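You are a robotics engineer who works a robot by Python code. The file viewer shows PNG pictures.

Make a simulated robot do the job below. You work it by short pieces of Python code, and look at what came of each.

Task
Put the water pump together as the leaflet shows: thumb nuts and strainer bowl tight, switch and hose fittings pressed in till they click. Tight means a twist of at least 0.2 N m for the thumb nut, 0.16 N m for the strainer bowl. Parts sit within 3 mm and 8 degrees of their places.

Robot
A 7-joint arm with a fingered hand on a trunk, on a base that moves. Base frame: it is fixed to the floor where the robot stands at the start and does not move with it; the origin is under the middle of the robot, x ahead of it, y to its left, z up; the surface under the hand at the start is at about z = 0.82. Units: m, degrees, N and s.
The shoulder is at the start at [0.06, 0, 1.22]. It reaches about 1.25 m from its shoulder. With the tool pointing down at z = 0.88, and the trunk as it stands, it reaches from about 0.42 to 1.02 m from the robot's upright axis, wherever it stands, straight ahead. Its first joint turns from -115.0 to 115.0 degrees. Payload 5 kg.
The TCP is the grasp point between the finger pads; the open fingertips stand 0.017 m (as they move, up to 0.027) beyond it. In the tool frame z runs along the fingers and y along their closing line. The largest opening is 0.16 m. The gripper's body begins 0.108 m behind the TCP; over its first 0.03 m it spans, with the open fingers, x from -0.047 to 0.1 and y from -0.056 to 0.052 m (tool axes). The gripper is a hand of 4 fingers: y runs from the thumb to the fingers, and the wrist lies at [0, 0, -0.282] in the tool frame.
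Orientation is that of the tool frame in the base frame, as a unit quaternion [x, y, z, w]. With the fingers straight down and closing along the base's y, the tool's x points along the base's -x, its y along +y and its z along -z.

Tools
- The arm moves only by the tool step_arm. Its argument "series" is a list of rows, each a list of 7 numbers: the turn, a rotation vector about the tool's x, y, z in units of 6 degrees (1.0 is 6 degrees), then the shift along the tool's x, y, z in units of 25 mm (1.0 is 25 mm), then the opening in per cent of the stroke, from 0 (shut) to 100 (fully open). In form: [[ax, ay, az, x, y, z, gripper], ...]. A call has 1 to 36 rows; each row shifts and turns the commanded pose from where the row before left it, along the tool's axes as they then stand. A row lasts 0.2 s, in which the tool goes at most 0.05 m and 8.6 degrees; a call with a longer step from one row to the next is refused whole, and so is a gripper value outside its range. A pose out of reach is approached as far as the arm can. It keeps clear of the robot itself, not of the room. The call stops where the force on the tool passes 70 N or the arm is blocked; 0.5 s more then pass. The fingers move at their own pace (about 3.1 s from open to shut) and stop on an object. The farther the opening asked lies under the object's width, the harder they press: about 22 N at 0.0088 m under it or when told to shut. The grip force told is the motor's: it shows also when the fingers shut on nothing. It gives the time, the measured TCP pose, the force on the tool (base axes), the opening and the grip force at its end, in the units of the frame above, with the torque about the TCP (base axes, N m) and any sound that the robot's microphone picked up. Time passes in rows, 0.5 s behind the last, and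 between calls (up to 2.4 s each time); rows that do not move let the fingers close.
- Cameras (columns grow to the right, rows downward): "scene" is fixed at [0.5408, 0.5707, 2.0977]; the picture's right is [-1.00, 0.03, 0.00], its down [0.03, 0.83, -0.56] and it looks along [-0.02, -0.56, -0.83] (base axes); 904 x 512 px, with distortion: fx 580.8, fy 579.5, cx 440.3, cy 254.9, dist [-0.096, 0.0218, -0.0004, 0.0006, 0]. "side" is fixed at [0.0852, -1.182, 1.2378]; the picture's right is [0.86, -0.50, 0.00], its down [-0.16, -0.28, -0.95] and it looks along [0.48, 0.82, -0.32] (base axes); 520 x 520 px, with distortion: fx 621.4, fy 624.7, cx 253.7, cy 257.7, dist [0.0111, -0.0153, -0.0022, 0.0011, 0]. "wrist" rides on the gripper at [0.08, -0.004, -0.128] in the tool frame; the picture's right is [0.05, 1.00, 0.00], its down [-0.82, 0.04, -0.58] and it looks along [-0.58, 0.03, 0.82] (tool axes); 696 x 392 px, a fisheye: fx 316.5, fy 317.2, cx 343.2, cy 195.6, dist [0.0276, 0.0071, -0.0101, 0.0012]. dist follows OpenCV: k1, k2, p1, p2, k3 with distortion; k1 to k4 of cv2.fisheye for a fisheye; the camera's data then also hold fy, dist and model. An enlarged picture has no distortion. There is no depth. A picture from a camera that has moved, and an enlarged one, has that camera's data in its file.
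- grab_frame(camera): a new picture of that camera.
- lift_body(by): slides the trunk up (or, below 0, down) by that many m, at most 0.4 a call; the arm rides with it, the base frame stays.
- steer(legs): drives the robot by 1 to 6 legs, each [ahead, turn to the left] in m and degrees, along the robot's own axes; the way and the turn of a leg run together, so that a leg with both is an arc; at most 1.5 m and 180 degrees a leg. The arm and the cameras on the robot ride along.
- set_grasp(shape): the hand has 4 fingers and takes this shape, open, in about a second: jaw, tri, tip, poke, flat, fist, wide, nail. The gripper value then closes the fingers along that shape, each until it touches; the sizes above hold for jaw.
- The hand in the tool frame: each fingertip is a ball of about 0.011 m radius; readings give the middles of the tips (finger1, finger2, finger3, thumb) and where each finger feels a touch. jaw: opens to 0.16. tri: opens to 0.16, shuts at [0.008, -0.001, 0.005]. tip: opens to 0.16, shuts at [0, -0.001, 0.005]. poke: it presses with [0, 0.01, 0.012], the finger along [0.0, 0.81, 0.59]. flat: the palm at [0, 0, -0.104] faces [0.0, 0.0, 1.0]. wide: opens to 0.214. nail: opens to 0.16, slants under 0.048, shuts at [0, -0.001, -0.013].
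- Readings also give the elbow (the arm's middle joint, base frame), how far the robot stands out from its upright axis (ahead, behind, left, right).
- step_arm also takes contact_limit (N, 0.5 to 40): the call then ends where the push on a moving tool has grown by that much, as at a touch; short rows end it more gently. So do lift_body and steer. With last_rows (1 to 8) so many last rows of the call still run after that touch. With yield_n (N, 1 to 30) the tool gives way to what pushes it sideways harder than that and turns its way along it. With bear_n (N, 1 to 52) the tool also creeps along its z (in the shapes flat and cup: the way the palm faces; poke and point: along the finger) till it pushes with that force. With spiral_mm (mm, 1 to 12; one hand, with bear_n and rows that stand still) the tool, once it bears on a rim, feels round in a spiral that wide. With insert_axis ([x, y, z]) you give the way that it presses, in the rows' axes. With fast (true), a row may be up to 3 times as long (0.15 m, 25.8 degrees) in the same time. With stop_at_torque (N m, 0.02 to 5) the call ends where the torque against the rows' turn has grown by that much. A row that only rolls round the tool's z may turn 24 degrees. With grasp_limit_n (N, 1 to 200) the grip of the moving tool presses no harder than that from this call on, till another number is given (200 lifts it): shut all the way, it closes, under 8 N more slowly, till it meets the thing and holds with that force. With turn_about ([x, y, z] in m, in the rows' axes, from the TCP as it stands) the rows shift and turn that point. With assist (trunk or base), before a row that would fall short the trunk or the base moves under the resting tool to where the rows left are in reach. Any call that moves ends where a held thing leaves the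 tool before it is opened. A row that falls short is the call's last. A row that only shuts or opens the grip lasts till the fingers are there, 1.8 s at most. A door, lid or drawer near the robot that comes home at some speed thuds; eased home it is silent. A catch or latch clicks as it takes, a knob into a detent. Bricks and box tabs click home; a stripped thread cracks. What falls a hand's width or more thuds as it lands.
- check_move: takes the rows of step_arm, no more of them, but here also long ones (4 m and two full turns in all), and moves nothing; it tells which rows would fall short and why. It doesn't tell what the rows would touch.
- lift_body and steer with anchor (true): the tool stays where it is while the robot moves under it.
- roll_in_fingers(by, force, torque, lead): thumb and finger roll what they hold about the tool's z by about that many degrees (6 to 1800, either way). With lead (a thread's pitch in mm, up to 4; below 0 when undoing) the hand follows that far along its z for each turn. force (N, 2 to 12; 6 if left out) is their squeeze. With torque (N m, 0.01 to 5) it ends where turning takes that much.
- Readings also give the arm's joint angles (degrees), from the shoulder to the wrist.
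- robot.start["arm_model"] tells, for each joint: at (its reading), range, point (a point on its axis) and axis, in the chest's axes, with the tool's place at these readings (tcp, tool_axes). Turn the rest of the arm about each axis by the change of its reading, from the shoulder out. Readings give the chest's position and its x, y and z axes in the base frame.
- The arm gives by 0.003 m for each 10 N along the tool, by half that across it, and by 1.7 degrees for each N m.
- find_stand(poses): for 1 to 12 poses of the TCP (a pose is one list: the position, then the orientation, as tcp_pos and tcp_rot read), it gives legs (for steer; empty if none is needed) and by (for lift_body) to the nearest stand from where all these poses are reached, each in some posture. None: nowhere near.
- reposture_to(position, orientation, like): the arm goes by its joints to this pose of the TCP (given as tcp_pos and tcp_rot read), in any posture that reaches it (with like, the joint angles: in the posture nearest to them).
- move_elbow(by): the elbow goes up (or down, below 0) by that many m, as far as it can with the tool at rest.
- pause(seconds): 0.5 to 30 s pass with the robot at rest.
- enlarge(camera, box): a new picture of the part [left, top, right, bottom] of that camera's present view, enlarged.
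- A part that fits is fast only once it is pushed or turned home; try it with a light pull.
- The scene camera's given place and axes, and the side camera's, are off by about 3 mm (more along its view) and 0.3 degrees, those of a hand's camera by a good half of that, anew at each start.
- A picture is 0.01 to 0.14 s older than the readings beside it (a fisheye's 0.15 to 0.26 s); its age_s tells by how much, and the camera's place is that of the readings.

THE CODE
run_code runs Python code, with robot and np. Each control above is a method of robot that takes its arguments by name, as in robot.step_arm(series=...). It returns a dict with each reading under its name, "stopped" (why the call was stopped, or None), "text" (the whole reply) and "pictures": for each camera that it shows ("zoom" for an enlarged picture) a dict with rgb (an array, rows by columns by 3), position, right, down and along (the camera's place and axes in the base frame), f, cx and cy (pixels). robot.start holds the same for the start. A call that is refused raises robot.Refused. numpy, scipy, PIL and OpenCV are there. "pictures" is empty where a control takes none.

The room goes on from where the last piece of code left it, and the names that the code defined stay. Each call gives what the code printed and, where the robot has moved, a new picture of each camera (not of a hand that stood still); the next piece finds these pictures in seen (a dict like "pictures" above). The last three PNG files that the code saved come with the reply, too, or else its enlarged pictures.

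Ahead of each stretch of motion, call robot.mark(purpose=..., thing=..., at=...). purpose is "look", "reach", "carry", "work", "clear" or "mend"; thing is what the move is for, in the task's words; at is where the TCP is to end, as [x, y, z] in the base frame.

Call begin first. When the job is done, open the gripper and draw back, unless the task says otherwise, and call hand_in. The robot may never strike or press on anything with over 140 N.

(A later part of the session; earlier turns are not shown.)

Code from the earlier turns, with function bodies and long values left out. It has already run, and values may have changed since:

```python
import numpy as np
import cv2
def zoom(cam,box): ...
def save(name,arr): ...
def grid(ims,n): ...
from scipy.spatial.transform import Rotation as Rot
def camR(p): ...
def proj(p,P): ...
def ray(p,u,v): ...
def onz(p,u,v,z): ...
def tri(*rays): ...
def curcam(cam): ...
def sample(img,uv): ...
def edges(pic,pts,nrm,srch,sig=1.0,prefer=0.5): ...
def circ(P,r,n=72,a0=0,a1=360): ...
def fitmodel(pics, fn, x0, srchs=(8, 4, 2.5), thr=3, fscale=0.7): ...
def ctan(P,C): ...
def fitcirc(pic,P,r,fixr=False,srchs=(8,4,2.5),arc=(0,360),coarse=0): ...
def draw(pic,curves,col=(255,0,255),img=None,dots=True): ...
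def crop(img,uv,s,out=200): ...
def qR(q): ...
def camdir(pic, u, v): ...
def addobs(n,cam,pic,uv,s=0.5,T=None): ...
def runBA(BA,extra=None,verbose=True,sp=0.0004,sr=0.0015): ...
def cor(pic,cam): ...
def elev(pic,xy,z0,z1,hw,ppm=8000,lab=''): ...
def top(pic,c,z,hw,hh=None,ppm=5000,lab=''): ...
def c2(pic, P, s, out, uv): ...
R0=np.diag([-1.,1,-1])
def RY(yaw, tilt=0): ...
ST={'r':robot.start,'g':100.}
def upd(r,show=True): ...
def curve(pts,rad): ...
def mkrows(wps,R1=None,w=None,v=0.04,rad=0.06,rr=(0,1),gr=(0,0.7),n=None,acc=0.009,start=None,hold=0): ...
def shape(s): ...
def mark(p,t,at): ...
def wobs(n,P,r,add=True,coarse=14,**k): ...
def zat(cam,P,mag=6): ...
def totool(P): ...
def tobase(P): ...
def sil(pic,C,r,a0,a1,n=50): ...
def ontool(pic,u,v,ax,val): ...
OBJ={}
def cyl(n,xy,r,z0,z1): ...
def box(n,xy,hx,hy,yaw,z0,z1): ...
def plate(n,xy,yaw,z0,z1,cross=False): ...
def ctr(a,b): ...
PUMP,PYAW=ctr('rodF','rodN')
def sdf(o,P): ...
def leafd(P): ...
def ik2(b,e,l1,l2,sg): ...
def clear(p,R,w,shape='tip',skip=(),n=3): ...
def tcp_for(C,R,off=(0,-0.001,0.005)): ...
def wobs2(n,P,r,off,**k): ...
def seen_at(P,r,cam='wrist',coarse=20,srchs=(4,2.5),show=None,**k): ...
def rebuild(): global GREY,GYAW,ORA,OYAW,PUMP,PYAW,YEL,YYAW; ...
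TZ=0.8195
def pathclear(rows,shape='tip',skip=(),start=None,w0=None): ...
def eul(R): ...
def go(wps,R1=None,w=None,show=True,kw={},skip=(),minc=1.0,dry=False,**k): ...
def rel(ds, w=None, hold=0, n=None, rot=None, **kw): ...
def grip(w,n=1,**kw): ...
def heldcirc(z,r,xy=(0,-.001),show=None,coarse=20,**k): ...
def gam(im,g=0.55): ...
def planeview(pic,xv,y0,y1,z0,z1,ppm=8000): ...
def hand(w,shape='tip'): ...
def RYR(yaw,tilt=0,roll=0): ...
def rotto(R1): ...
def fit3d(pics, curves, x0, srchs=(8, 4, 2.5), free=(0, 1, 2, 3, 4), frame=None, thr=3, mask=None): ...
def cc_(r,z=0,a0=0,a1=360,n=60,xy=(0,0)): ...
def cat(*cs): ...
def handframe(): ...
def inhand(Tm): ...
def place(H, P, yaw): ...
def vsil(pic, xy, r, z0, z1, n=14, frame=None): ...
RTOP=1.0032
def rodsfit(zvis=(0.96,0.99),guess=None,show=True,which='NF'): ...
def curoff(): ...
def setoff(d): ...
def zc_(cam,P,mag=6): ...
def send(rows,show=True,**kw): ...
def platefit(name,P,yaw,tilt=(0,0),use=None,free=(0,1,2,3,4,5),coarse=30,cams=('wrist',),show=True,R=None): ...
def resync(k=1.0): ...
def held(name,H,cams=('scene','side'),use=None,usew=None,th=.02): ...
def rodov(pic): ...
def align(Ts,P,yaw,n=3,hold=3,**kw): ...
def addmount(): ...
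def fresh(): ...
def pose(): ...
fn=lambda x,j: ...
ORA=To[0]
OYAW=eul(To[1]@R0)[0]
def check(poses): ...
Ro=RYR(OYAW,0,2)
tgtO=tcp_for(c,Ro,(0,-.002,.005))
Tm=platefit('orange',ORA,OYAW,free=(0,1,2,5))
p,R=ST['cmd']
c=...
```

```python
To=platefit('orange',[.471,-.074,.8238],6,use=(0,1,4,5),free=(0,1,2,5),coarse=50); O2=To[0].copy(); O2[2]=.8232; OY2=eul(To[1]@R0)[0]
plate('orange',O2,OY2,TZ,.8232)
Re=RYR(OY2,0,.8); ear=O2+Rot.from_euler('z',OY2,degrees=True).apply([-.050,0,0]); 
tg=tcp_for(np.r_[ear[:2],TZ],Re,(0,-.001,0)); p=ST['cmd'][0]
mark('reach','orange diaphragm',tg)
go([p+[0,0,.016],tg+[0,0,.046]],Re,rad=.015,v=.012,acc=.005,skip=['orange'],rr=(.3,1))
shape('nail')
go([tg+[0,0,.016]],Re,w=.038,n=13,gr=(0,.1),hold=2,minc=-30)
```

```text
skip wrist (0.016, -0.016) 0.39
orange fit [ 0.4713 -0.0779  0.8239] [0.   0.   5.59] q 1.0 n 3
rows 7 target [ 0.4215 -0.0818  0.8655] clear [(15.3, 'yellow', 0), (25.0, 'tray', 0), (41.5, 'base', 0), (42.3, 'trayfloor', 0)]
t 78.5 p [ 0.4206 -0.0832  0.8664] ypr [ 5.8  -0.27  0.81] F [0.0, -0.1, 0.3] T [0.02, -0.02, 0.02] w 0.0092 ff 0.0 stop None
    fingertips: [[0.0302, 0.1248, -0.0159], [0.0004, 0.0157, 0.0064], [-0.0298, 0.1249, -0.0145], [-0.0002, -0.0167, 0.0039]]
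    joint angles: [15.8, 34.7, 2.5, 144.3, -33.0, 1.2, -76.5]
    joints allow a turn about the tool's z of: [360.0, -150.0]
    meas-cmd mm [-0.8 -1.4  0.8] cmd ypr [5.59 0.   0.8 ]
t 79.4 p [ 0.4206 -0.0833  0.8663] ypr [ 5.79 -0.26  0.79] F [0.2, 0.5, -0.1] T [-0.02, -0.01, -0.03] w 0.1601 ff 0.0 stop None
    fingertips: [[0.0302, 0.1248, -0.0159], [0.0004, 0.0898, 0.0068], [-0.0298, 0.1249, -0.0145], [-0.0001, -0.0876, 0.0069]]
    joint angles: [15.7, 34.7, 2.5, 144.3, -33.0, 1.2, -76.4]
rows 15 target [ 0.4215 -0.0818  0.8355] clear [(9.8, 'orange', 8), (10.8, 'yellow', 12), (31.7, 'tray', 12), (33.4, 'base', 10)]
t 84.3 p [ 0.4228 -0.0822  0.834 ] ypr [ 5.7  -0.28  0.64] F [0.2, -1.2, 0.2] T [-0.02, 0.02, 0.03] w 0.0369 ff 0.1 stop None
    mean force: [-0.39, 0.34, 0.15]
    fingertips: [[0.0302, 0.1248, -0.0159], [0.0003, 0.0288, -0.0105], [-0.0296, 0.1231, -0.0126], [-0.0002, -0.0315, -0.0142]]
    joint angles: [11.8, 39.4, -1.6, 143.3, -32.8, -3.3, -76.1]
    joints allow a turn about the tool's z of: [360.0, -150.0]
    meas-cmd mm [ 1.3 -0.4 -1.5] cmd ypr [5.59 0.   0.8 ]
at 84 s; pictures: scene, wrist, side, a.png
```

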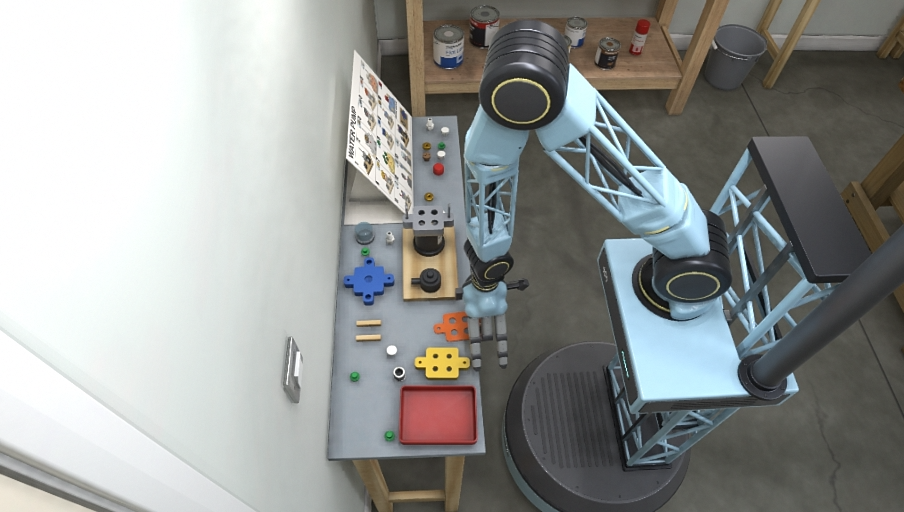

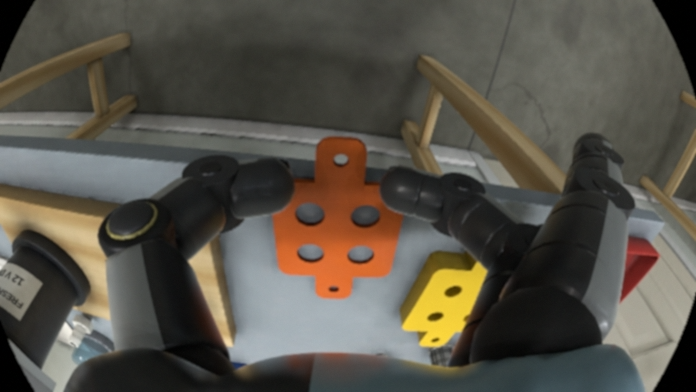

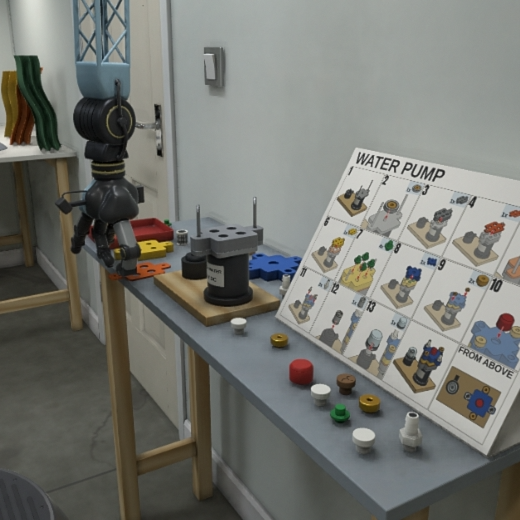

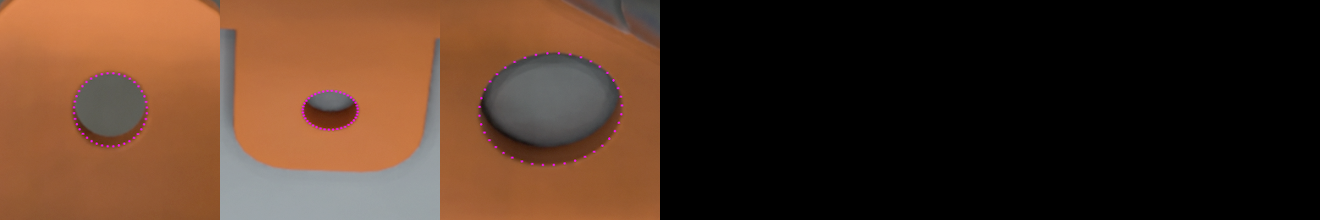

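```python
Tw=platefit('orange',O2,OY2,free=(0,1,2,5),show=False); Tsd=platefit('orange',O2,OY2,cams=('scene','side'),free=(0,1,2,5),use=(1,4,5),show=False)
setoff(Tw[0]-Tsd[0]); O2=Tsd[0]; OY2=eul(Tw[1]@R0)[0]; ear=O2+Tw[1]@[-.05,0,0]
print('off',curoff()*1000,'true-cmd',(pose()[0]-ST['cmd'][0])*1000,'ear in tool',totool(ear))
a0=zc_('side',tobase([0,0,0])); b=zc_('wrist',tobase([0,0,0]),4)
pts=[tobase([[x,y,0] for x in(-.006,0,.006)]) for y in(.0215,-.0235)]
save('a.png',np.hstack([gam(crop(draw(a0,pts),proj(a0,tobase([0,0,0]))[0],260,696)),gam(draw(b,pts))]))
```

```text
orange fit [ 0.4721 -0.077   0.8232] [0.   0.   5.51] q 1.0 n 6
orange fit [ 0.4721 -0.0771  0.8231] [0.   0.   5.59] q 1.0 n 6
off [-0.028  0.122  0.078] true-cmd [ 1.3629 -0.5553 -1.5462] ear in tool [0.0004 0.0003 0.0109]
at 84 s; pictures: a.png
```

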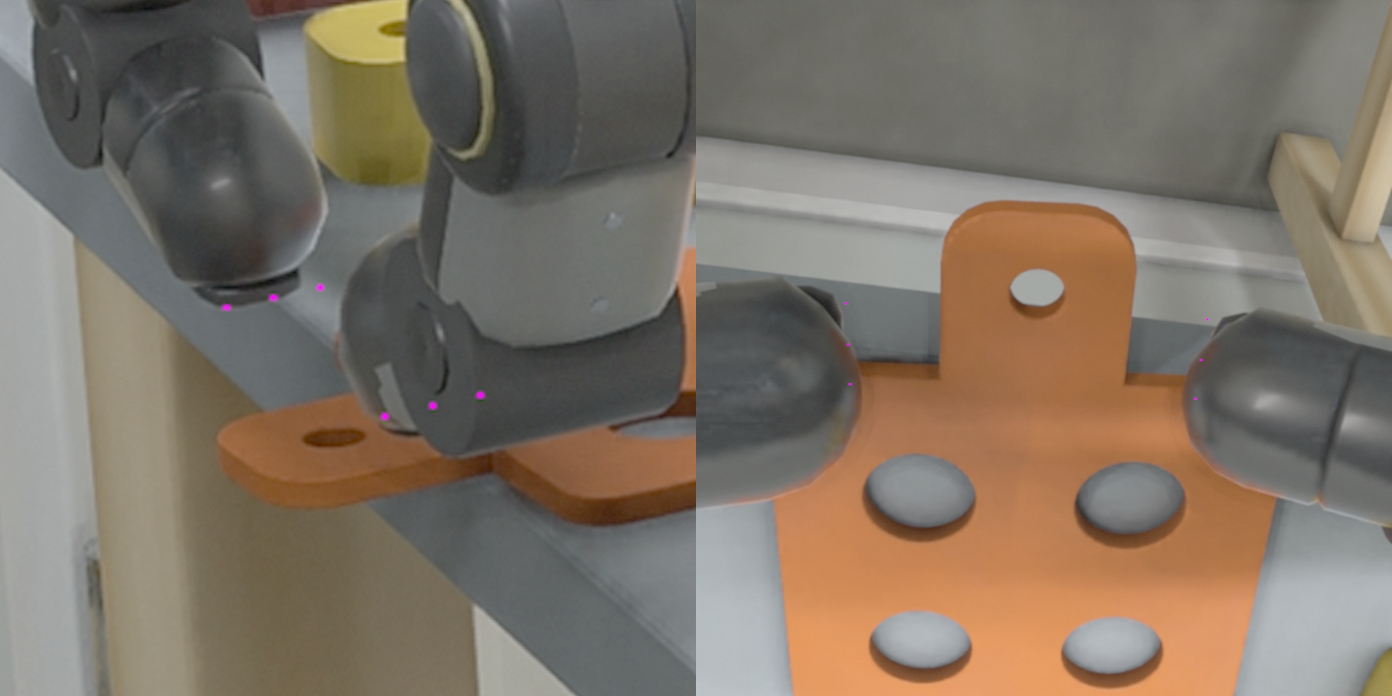

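```python
resync(1); p,R=ST['cmd']
tg=tcp_for(np.r_[(O2+Tw[1]@[-.051,0,0])[:2],.8183],R,(0,-.001,0)); d=tg-p; print(d)
rel([(np.r_[d[:2],-.006],2),([0,0,d[2]+.006],4)],contact_limit=2.5,hold=3)
Tw=platefit('orange',O2,OY2,free=(0,1,2,5),show=False); setoff(Tw[0]-O2); print('true-cmd',(pose()[0]-ST['cmd'][0])*1000,'ear in tool',totool(ear))
a0=zc_('side',tobase([0,0,0])); b=zc_('wrist',tobase([0,0,0]),4)
save('a.png',np.hstack([gam(crop(a0['rgb'],proj(a0,tobase([0,0,0]))[0],260,696)),gam(b['rgb'])]))
```

```text
[-0.0015  0.0013 -0.0157]
t 86.3 p [ 0.42   -0.0798  0.8196] ypr [ 5.76 -0.27  0.73] F [0.1, 0.3, -0.8] T [0.0, 0.02, -0.03] w 0.0369 ff 0.1 stop None
    mean force: [-0.08, 0.09, 0.2]
    fingertips: [[0.0302, 0.1248, -0.0159], [0.0003, 0.0288, -0.0105], [-0.0296, 0.1231, -0.0126], [-0.0002, -0.0315, -0.0142]]
    joint angles: [9.8, 41.8, -3.4, 143.0, -32.2, -5.7, -76.0]
    joints allow a turn about the tool's z of: [360.0, -150.0]
    meas-cmd mm [-1.3  1.2  1.3] cmd ypr [5.59 0.   0.8 ]
orange fit [ 0.4711 -0.0767  0.8236] [0.   0.   5.56] q 1.0 n 6
true-cmd [-0.1872  0.7375  0.8431] ear in tool [-0.0011 -0.0017 -0.004 ]
at 86 s; pictures: scene, wrist, side, a.png
```

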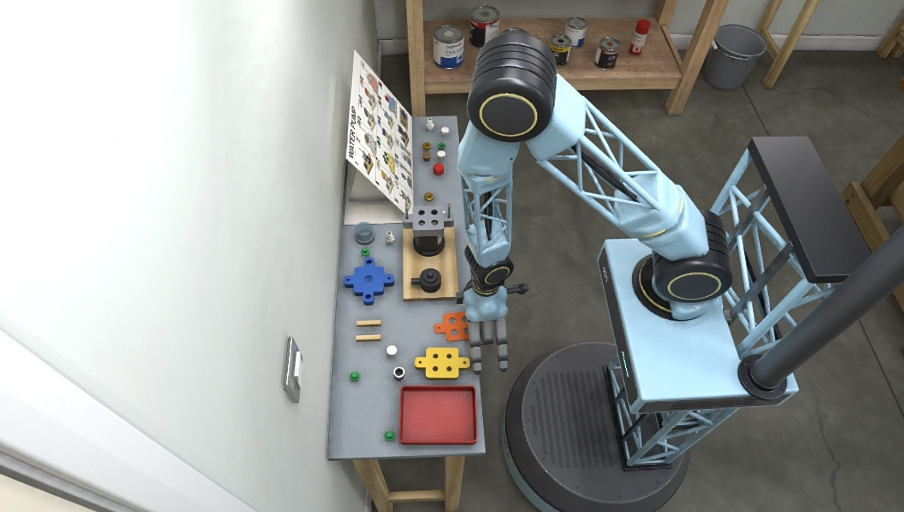

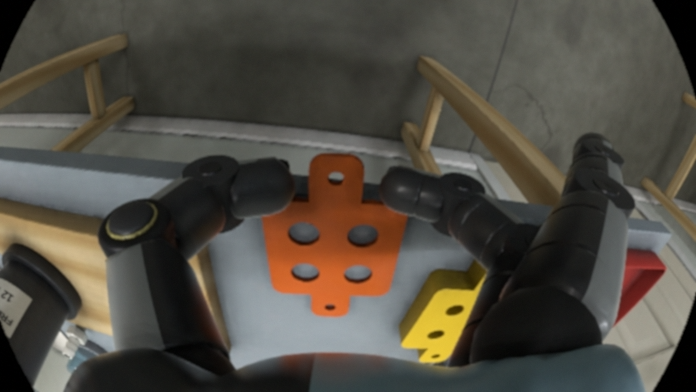

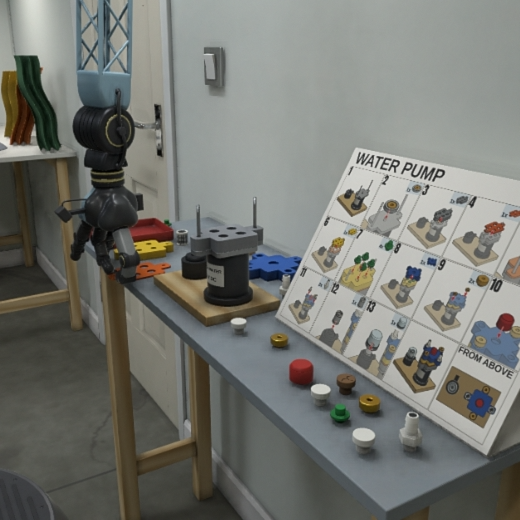

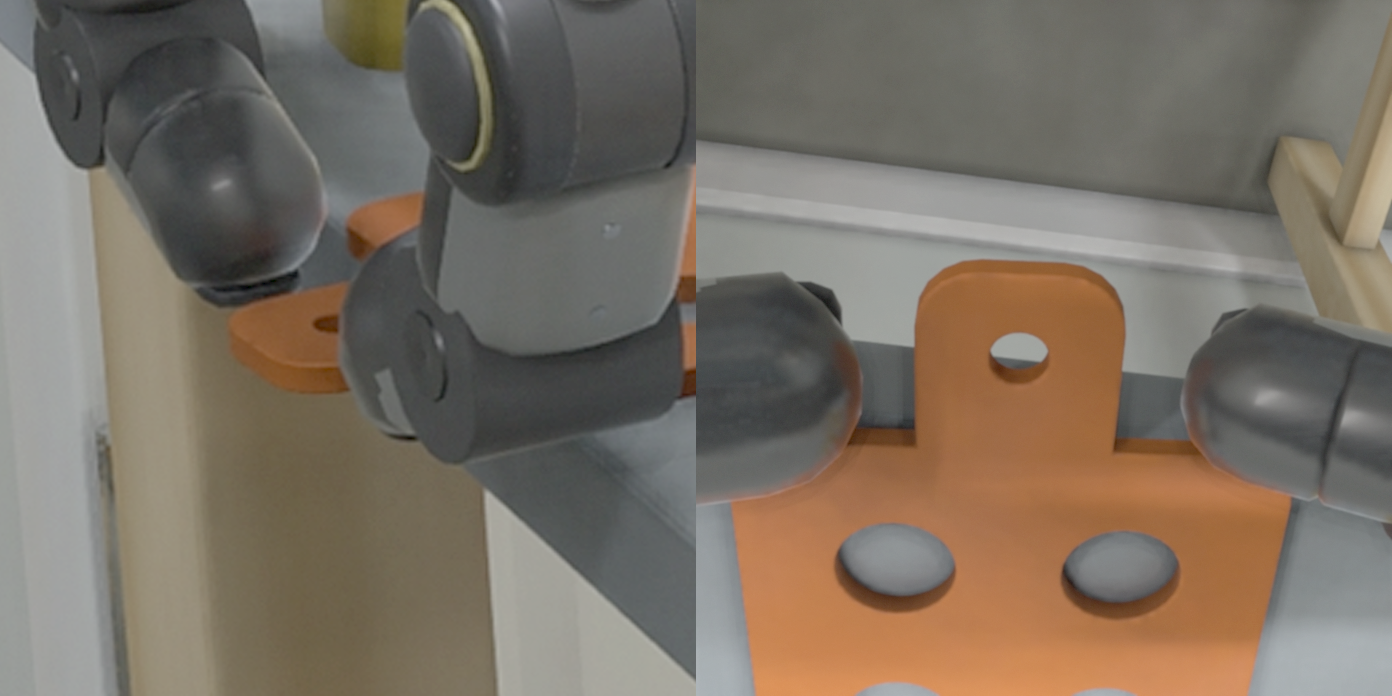

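```python
send([[0,0,0,0,-.0004/.025,.0007/.025,ST['g']],[0,0,0,0,0,0,0],[0,0,0,0,0,0,0],[0,0,0,0,0,0,0]],grasp_limit_n=12)
Tw=platefit('orange',O2,OY2,show=False,coarse=50); H=inhand(Tw); print(H[0],'ear in tool',totool(Tw[0]+Tw[1]@[-.051,0,0]))
a0=zc_('side',tobase([0,0,0])); b=zc_('wrist',tobase([0,0,0]),4)
save('a.png',np.hstack([gam(crop(a0['rgb'],proj(a0,tobase([0,0,0]))[0],260,696)),gam(b['rgb'])]))
```

```text
t 88.4 p [ 0.4207 -0.0819  0.8189] ypr [ 5.82 -0.31  0.83] F [-0.5, 0.1, 2.2] T [0.08, 0.0, 0.04] w 0.0169 ff 5.1 stop None
    mean force: [-0.03, 0.64, 1.84]
    fingertips: [[0.0305, 0.1123, -0.0047], [0.0001, 0.017, -0.0119], [-0.0305, 0.1181, -0.0087], [-0.0001, -0.0246, -0.0142]]
    touch: [-, [-0.0032, 0.0098, -0.0044], [-0.0302, 0.1174, 0.0003], [0.0026, -0.0163, -0.0038]]
    joint angles: [10.1, 41.9, -3.3, 143.0, -32.4, -5.8, -76.0]
    joints allow a turn about the tool's z of: [360.0, -150.0]
    meas-cmd mm [-0.6 -0.5  1.3] cmd ypr [5.59 0.   0.8 ]
  skip wrist (-0.016, -0.016) 0.54
  skip wrist (0.016, -0.016) 0.49
  skip wrist (0.016, 0.016) 0.5
orange fit [ 0.4716 -0.0794  0.8249] [-0.45 -1.2   7.6 ] q 0.99 n 3
[-0.0509 -0.0026 -0.0058] ear in tool [ 0.0001 -0.0042 -0.005 ]
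at 88 s; pictures: scene, wrist, side, a.png
```

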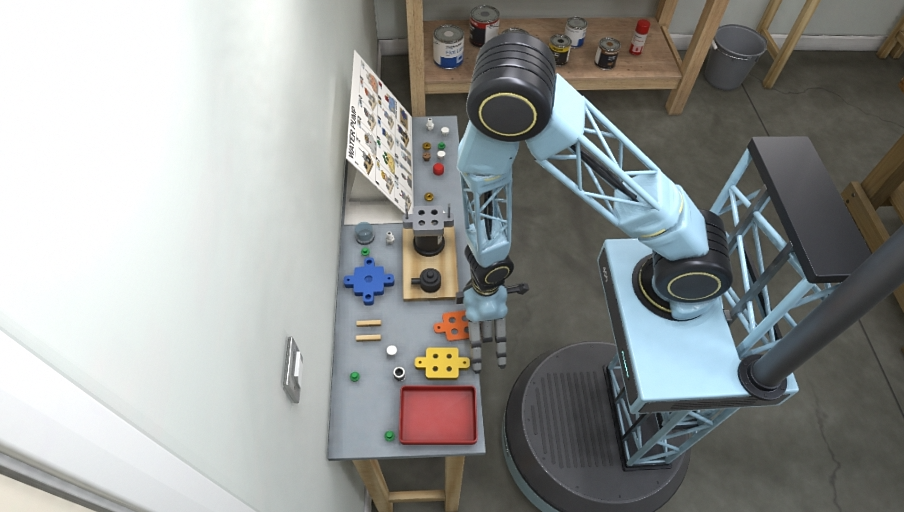

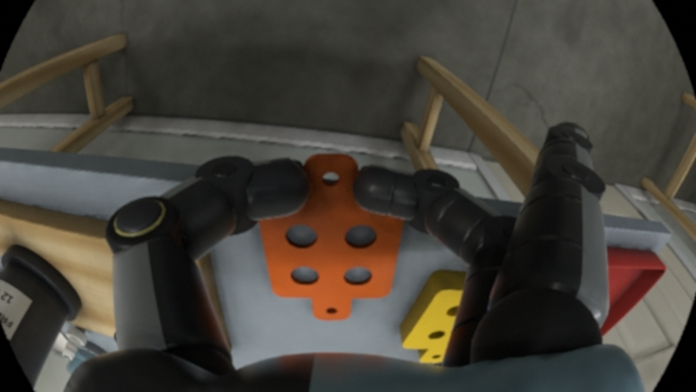

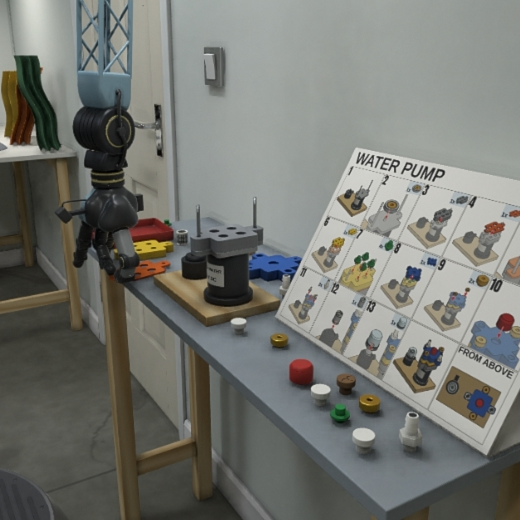

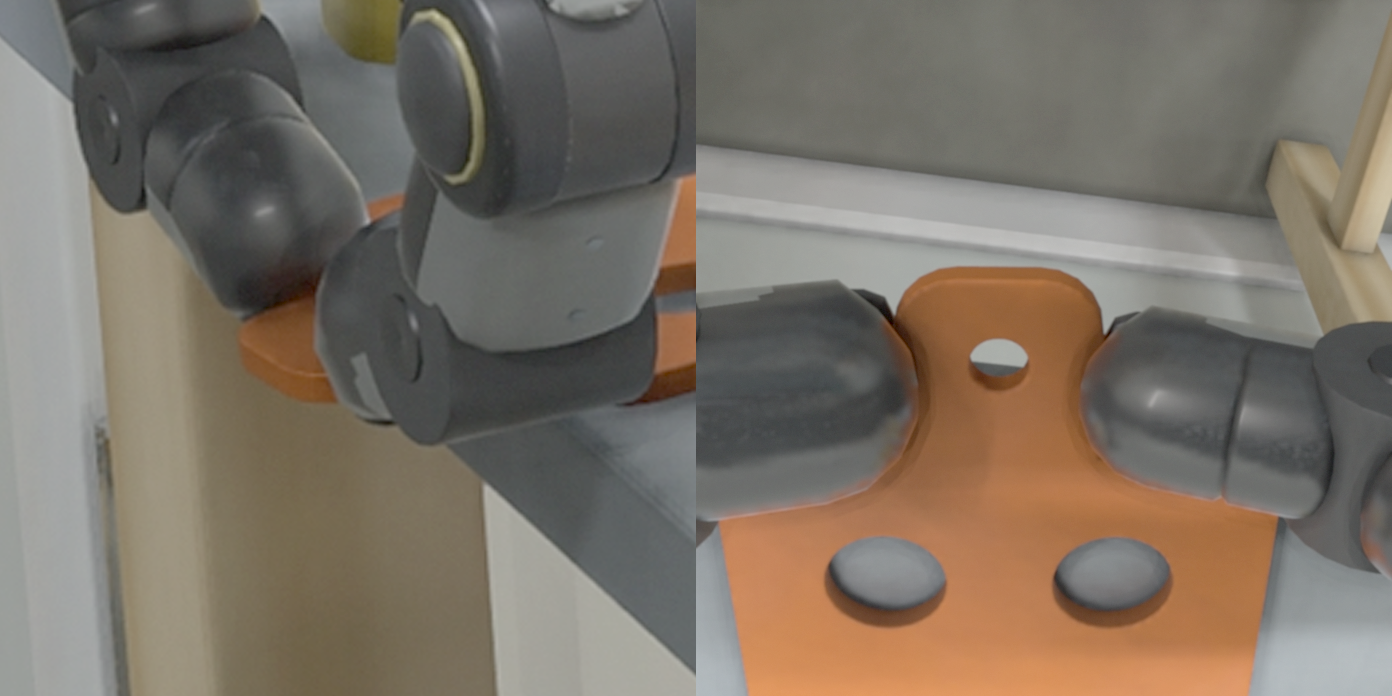

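```python
mark('carry','orange diaphragm',[PUMP[0]-.051,PUMP[1],.951])
rel([([0,0,.004],2),([0,0,.016],3)],hold=3)
a0=zc_('side',tobase([-.03,0,0])); b=zc_('wrist',tobase([-.02,0,0]),3)
save('b.png',np.hstack([gam(cv2.resize(a0['rgb'],(696,696))),gam(b['rgb'])]))
```

```text
t 90.1 p [ 0.4194 -0.0792  0.8371] ypr [ 5.72 -0.31  0.71] F [-0.7, -0.7, -0.4] T [0.01, 0.03, -0.03] w 0.0145 ff 11.7 stop None
    mean force: [-0.24, 0.02, 0.05]
    fingertips: [[0.0296, 0.1067, -0.0011], [-0.0001, 0.017, -0.0112], [-0.0299, 0.0967, 0.0046], [-0.0004, -0.0232, -0.0133]]
    touch: [-, [-0.0013, 0.0101, -0.0022], -, [0.003, -0.0163, -0.0008]]
    joint angles: [11.6, 38.9, -1.6, 143.7, -32.9, -3.1, -75.6]
    joints allow a turn about the tool's z of: [360.0, -150.0]
    meas-cmd mm [-1.9  2.2 -0.5] cmd ypr [5.59 0.   0.8 ]
at 90 s; pictures: scene, wrist, side, b.png
```

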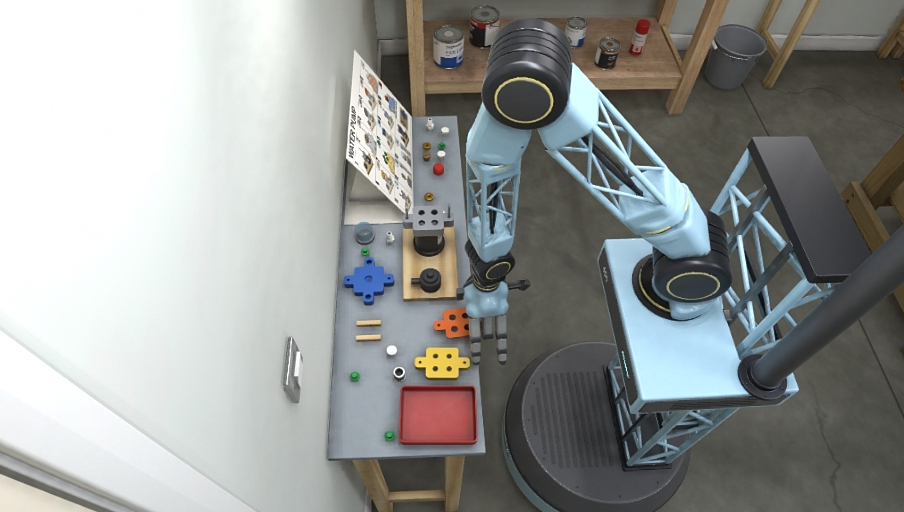

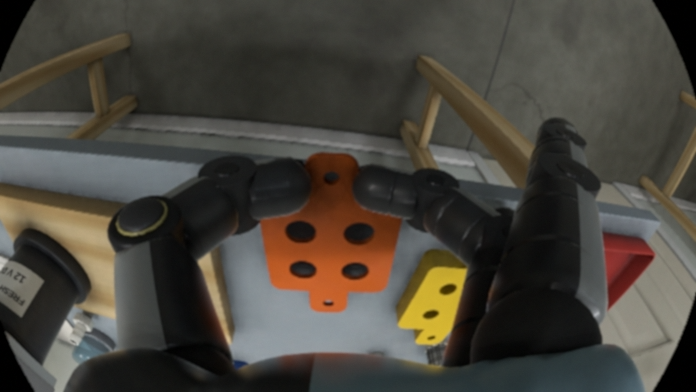

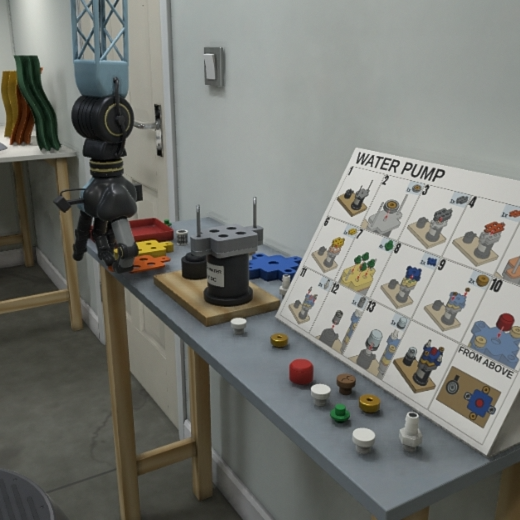

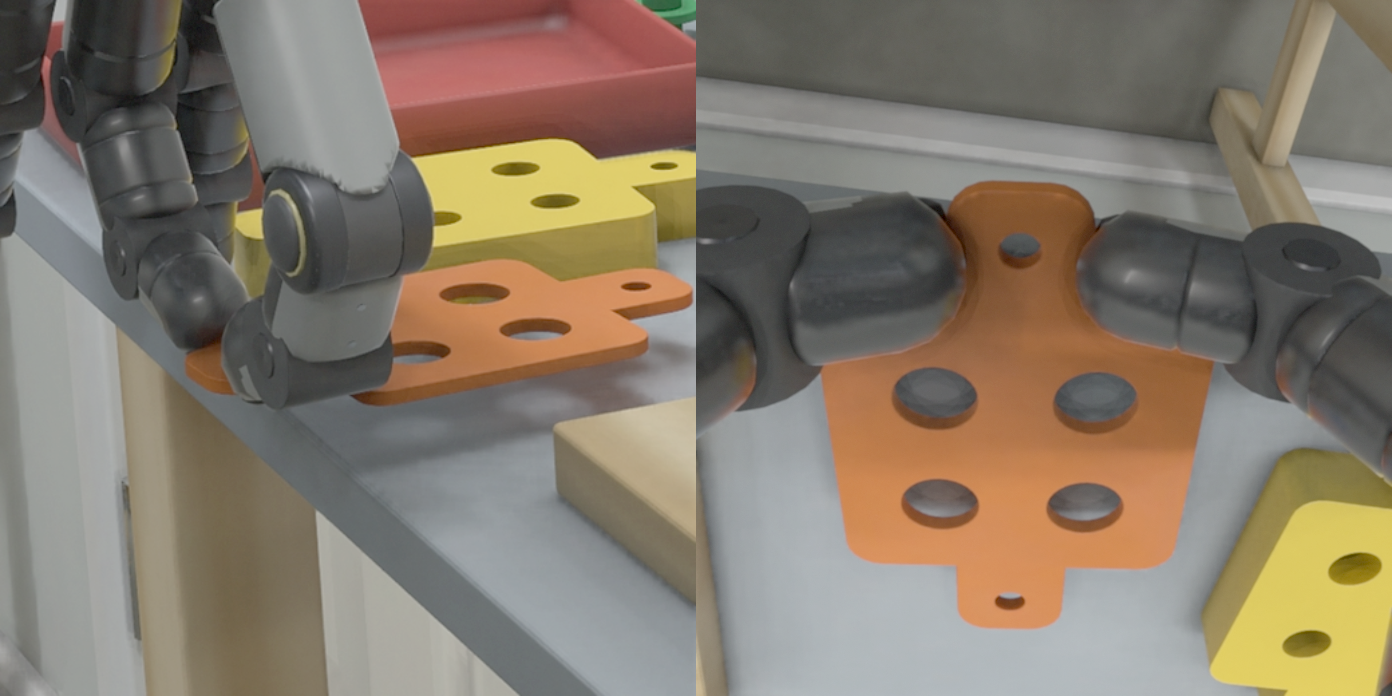

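```python
Tw=platefit('orange',tobase([-.051,-.003,-.001]),6,tilt=(0,2),show=False,coarse=50); Tw=platefit('orange',Tw[0],0,R=Tw[1],show=False,coarse=10); H=inhand(Tw); print(H[0],'ear in tool',totool(Tw[0]+Tw[1]@[-.051,0,0]))
OBJ['orange']=[]
tgt,R=place(H,[PUMP[0],PUMP[1],RTOP+.003+.006],PYAW); print(tgt,eul(R))
p=ST['cmd'][0]
go([p+[.015,-.01,.12],tgt+[-.005,.07,.025],tgt+[0,0,.018],tgt],R,rad=[.08,.08,.015],rr=(.1,.85),v=.028,acc=.006,hold=3,minc=-10)
Ts,e=held('orange',H,th=.003)
```

```text
orange fit [ 0.4708 -0.0777  0.839 ] [0.18 1.4  6.04] q 1.0 n 6
orange fit [ 0.4709 -0.0777  0.8389] [0.1  1.39 6.01] q 1.0 n 6
[-0.0514 -0.0036 -0.0016] ear in tool [-0.0004 -0.0039 -0.0031]
[ 0.4902 -0.3124  1.0091] [ 0.06 -1.71  0.62]
rows 21 target [ 0.4902 -0.3124  1.0091] clear [(7.6, 'rodN', 17), (13.3, 'yellow', 0), (32.1, 'tray', 0), (43.6, 'base', 0)]
t 94.4 p [ 0.4885 -0.3118  1.0099] ypr [ 0.13 -1.89  0.85] F [0.0, 0.1, -1.3] T [-0.04, 0.03, 0.01] w 0.0143 ff 12.0 stop None
    mean force: [0.06, 0.15, -0.31]
    fingertips: [[0.0298, 0.1021, 0.0018], [-0.0001, 0.017, -0.0112], [-0.03, 0.095, 0.0043], [-0.0004, -0.0232, -0.0133]]
    touch: [-, [0.0004, 0.0097, -0.0016], -, [0.0022, -0.0159, -0.0004]]
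    joint angles: [60.8, 26.7, 28.1, 123.8, -19.7, 32.8, -108.8]
    joints allow a turn about the tool's z of: [360.0, -100.0]
    meas-cmd mm [-1.7  0.6  0.7] cmd ypr [ 0.06 -1.71  0.62]
orange fit [ 0.5399 -0.3154  1.0122] [0.63 0.47 0.27] q 0.99 n 6
  skip scene (-0.052, 0) 0.33
  skip scene (-0.016, -0.016) 0.42
  skip scene (-0.016, 0.016) 0.46
  skip side (-0.052, 0) 0.47
  skip side (-0.016, 0.016) 0.51
orange fit [ 0.5406 -0.3159  1.0115] [0.63 0.47 0.17] q 0.93 n 7
off [-0.6  0.5  0.7] true-cmd [-1.1  0.1  0.1]
hole bottoms - rod tips mm [[-0.94  0.28  5.8 ]
 [-0.96 -0.03  4.91]]
at 94 s; pictures: scene, wrist, side, a.png
```

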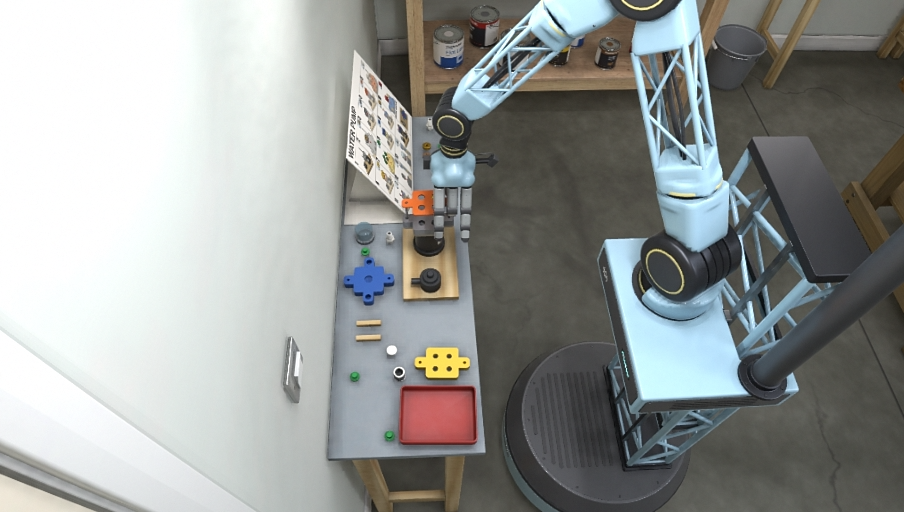

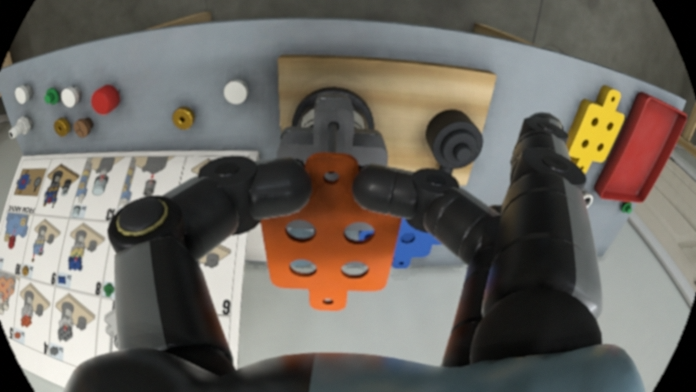

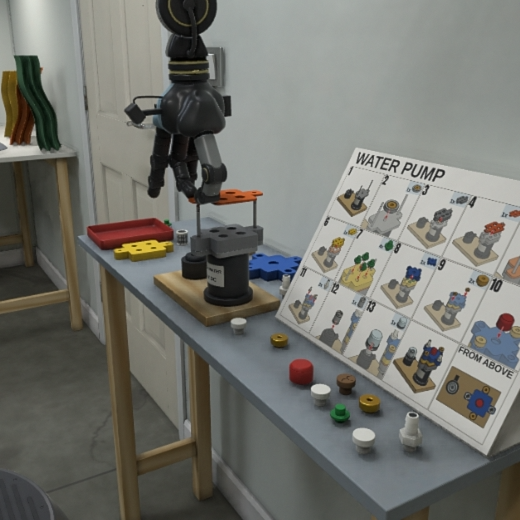

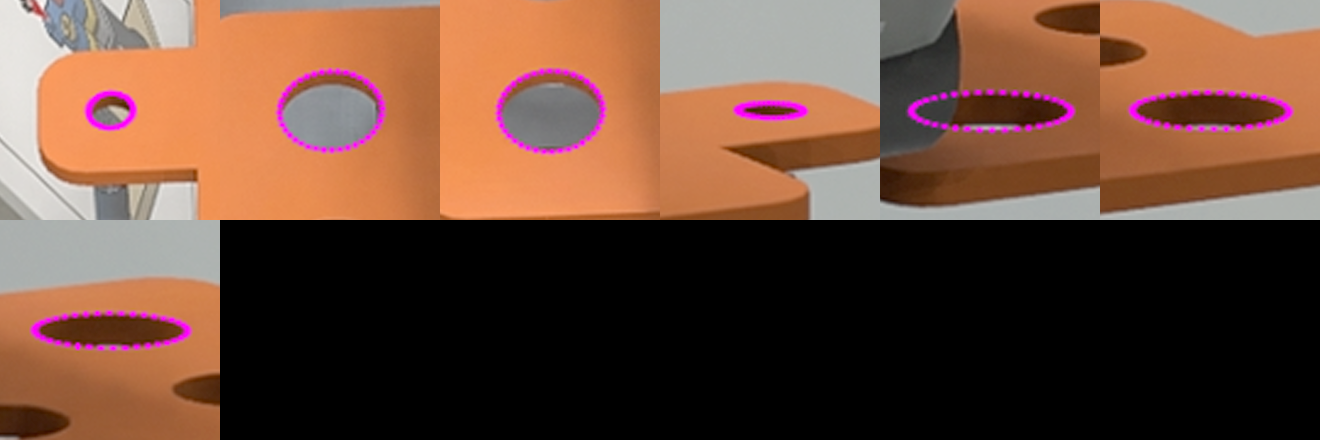

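```python
H=inhand(Ts)
rel([([.00095,-.00015,-.0037],3)],hold=3)
Ts,e=held('orange',H,th=.003)
```

```text
t 95.7 p [ 0.4881 -0.3128  1.0059] ypr [ 0.04 -1.77  0.76] F [0.6, -0.7, -0.4] T [0.01, 0.04, 0.03] w 0.0143 ff 11.5 stop None
    mean force: [-0.22, -0.12, -0.39]
    fingertips: [[0.0298, 0.1021, 0.0018], [-0.0001, 0.017, -0.0112], [-0.03, 0.095, 0.0043], [-0.0004, -0.0232, -0.0133]]
    touch: [-, [0.0001, 0.0097, -0.0022], -, [0.0016, -0.0158, -0.0013]]
    joint angles: [60.5, 27.0, 27.9, 123.7, -20.0, 32.5, -108.5]
    joints allow a turn about the tool's z of: [360.0, -100.0]
    meas-cmd mm [-3.  -0.3  0.5] cmd ypr [ 0.06 -1.71  0.62]
orange fit [ 0.5396 -0.3165  1.0081] [0.53 0.56 0.18] q 0.99 n 6
  skip scene (-0.052, 0) 0.35
  skip scene (-0.016, -0.016) 0.4
  skip scene (-0.016, 0.016) 0.53
  skip side (-0.052, 0) 0.39
  skip side (-0.016, 0.016) 0.49
orange fit [ 0.5412 -0.3161  1.0082] [0.53 0.56 0.24] q 0.94 n 7
off [-1.6 -0.4 -0.1] true-cmd [-1.4  0.1  0.6]
hole bottoms - rod tips mm [[-0.3  -0.01  2.57]
 [-0.31 -0.2   1.53]]
at 96 s; pictures: scene, wrist, side, a.png
```

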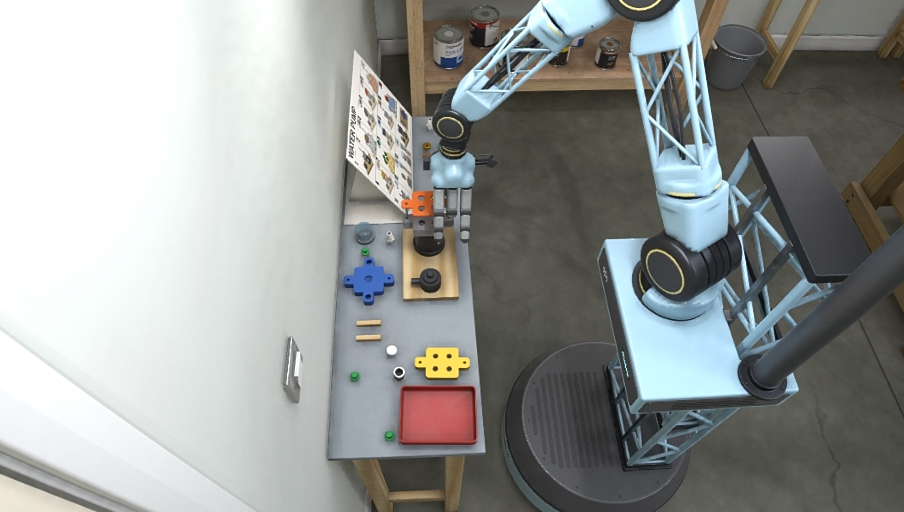

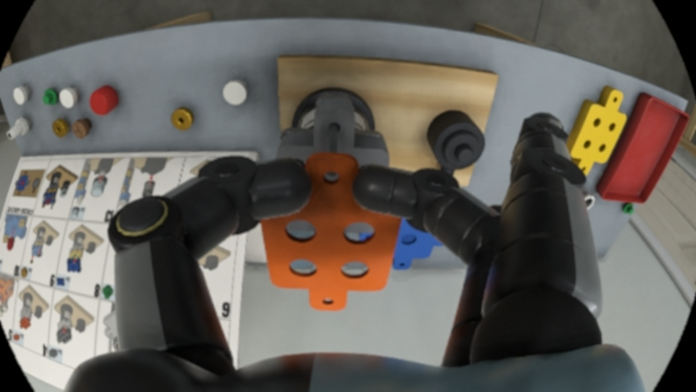

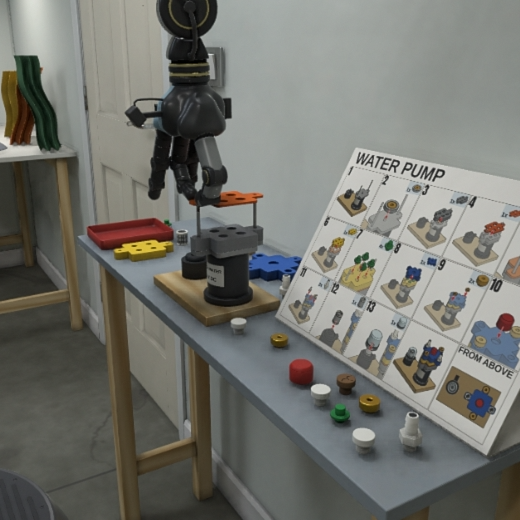

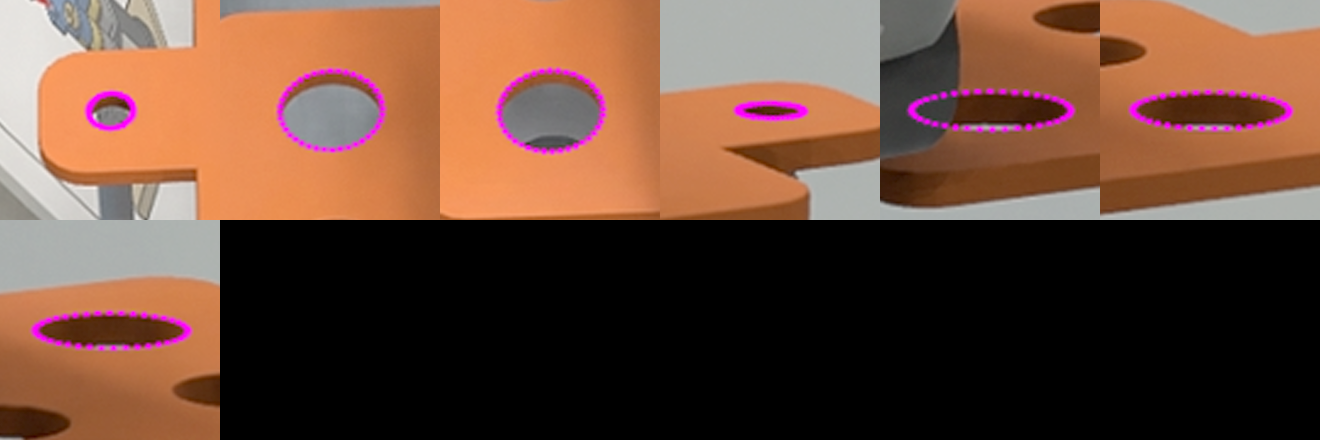

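```python
rel([([.0002,.0001,-.002],1),([0,0,-.010],4)],hold=2,contact_limit=2.5)
p,R=pose(); Tw=platefit('orange',p+R@H[0],0,R=R@H[1],coarse=30,show=False)
tilt=np.degrees(np.arccos(Tw[1][2,2])); print(tilt)
if not ST['r']['stopped'] and tilt<2.5:
    rel([([0,0,-.034],7),([0,0,-.010],4)],contact_limit=3)
save('b.png',gam(zc_('side',[*PUMP[:2],.97])['rgb']))
```

```text
t 97.3 p [ 0.4893 -0.3108  0.9946] ypr [ 0.01 -1.85  0.8 ] F [0.5, 0.0, 0.1] T [0.02, 0.02, 0.01] w 0.0143 ff 11.8 stop None
    mean force: [0.1, 0.01, 0.01]
    fingertips: [[0.0298, 0.1021, 0.0018], [-0.0001, 0.017, -0.0112], [-0.03, 0.095, 0.0043], [-0.0004, -0.0232, -0.0133]]
    touch: [-, [-0.0001, 0.0101, -0.002], -, [0.0022, -0.0161, -0.0007]]
    joint angles: [59.7, 28.2, 27.0, 123.9, -20.9, 31.2, -107.7]
    joints allow a turn about the tool's z of: [360.0, -100.0]
    meas-cmd mm [-2.1  1.6  1.2] cmd ypr [ 0.06 -1.71  0.62]
orange fit [ 0.5409 -0.3144  0.9966] [0.46 0.5  0.02] q 0.92 n 6
0.6784336608254308
t 100.2 p [ 0.4896 -0.3121  0.9541] ypr [ 0.05 -1.95  0.86] F [-0.9, -0.6, 0.1] T [-0.01, -0.01, 0.0] w 0.0142 ff 12.2 stop stopped in row 11: the force on the tool changed by as much as was asked; the commanded pose now lies on the row's line, as far along as the tool got
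    fingertips: [[0.0298, 0.1021, 0.0018], [-0.0001, 0.017, -0.0112], [-0.03, 0.095, 0.0043], [-0.0004, -0.0232, -0.0133]]
    touch: [-, [0.001, 0.0105, -0.0019], -, [0.0005, -0.0166, -0.0013]]
    joint angles: [56.7, 32.1, 23.6, 124.3, -24.1, 26.6, -104.9]
    joints allow a turn about the tool's z of: [360.0, -100.0]
    stopped in row 11: the force on the tool changed by as much as was asked; the commanded pose now lies on the row's line, as far along as the tool got
    meas-cmd mm [-1.7  0.3  0. ] cmd ypr [ 0.06 -1.71  0.62]
at 100 s; pictures: scene, wrist, side, b.png
```

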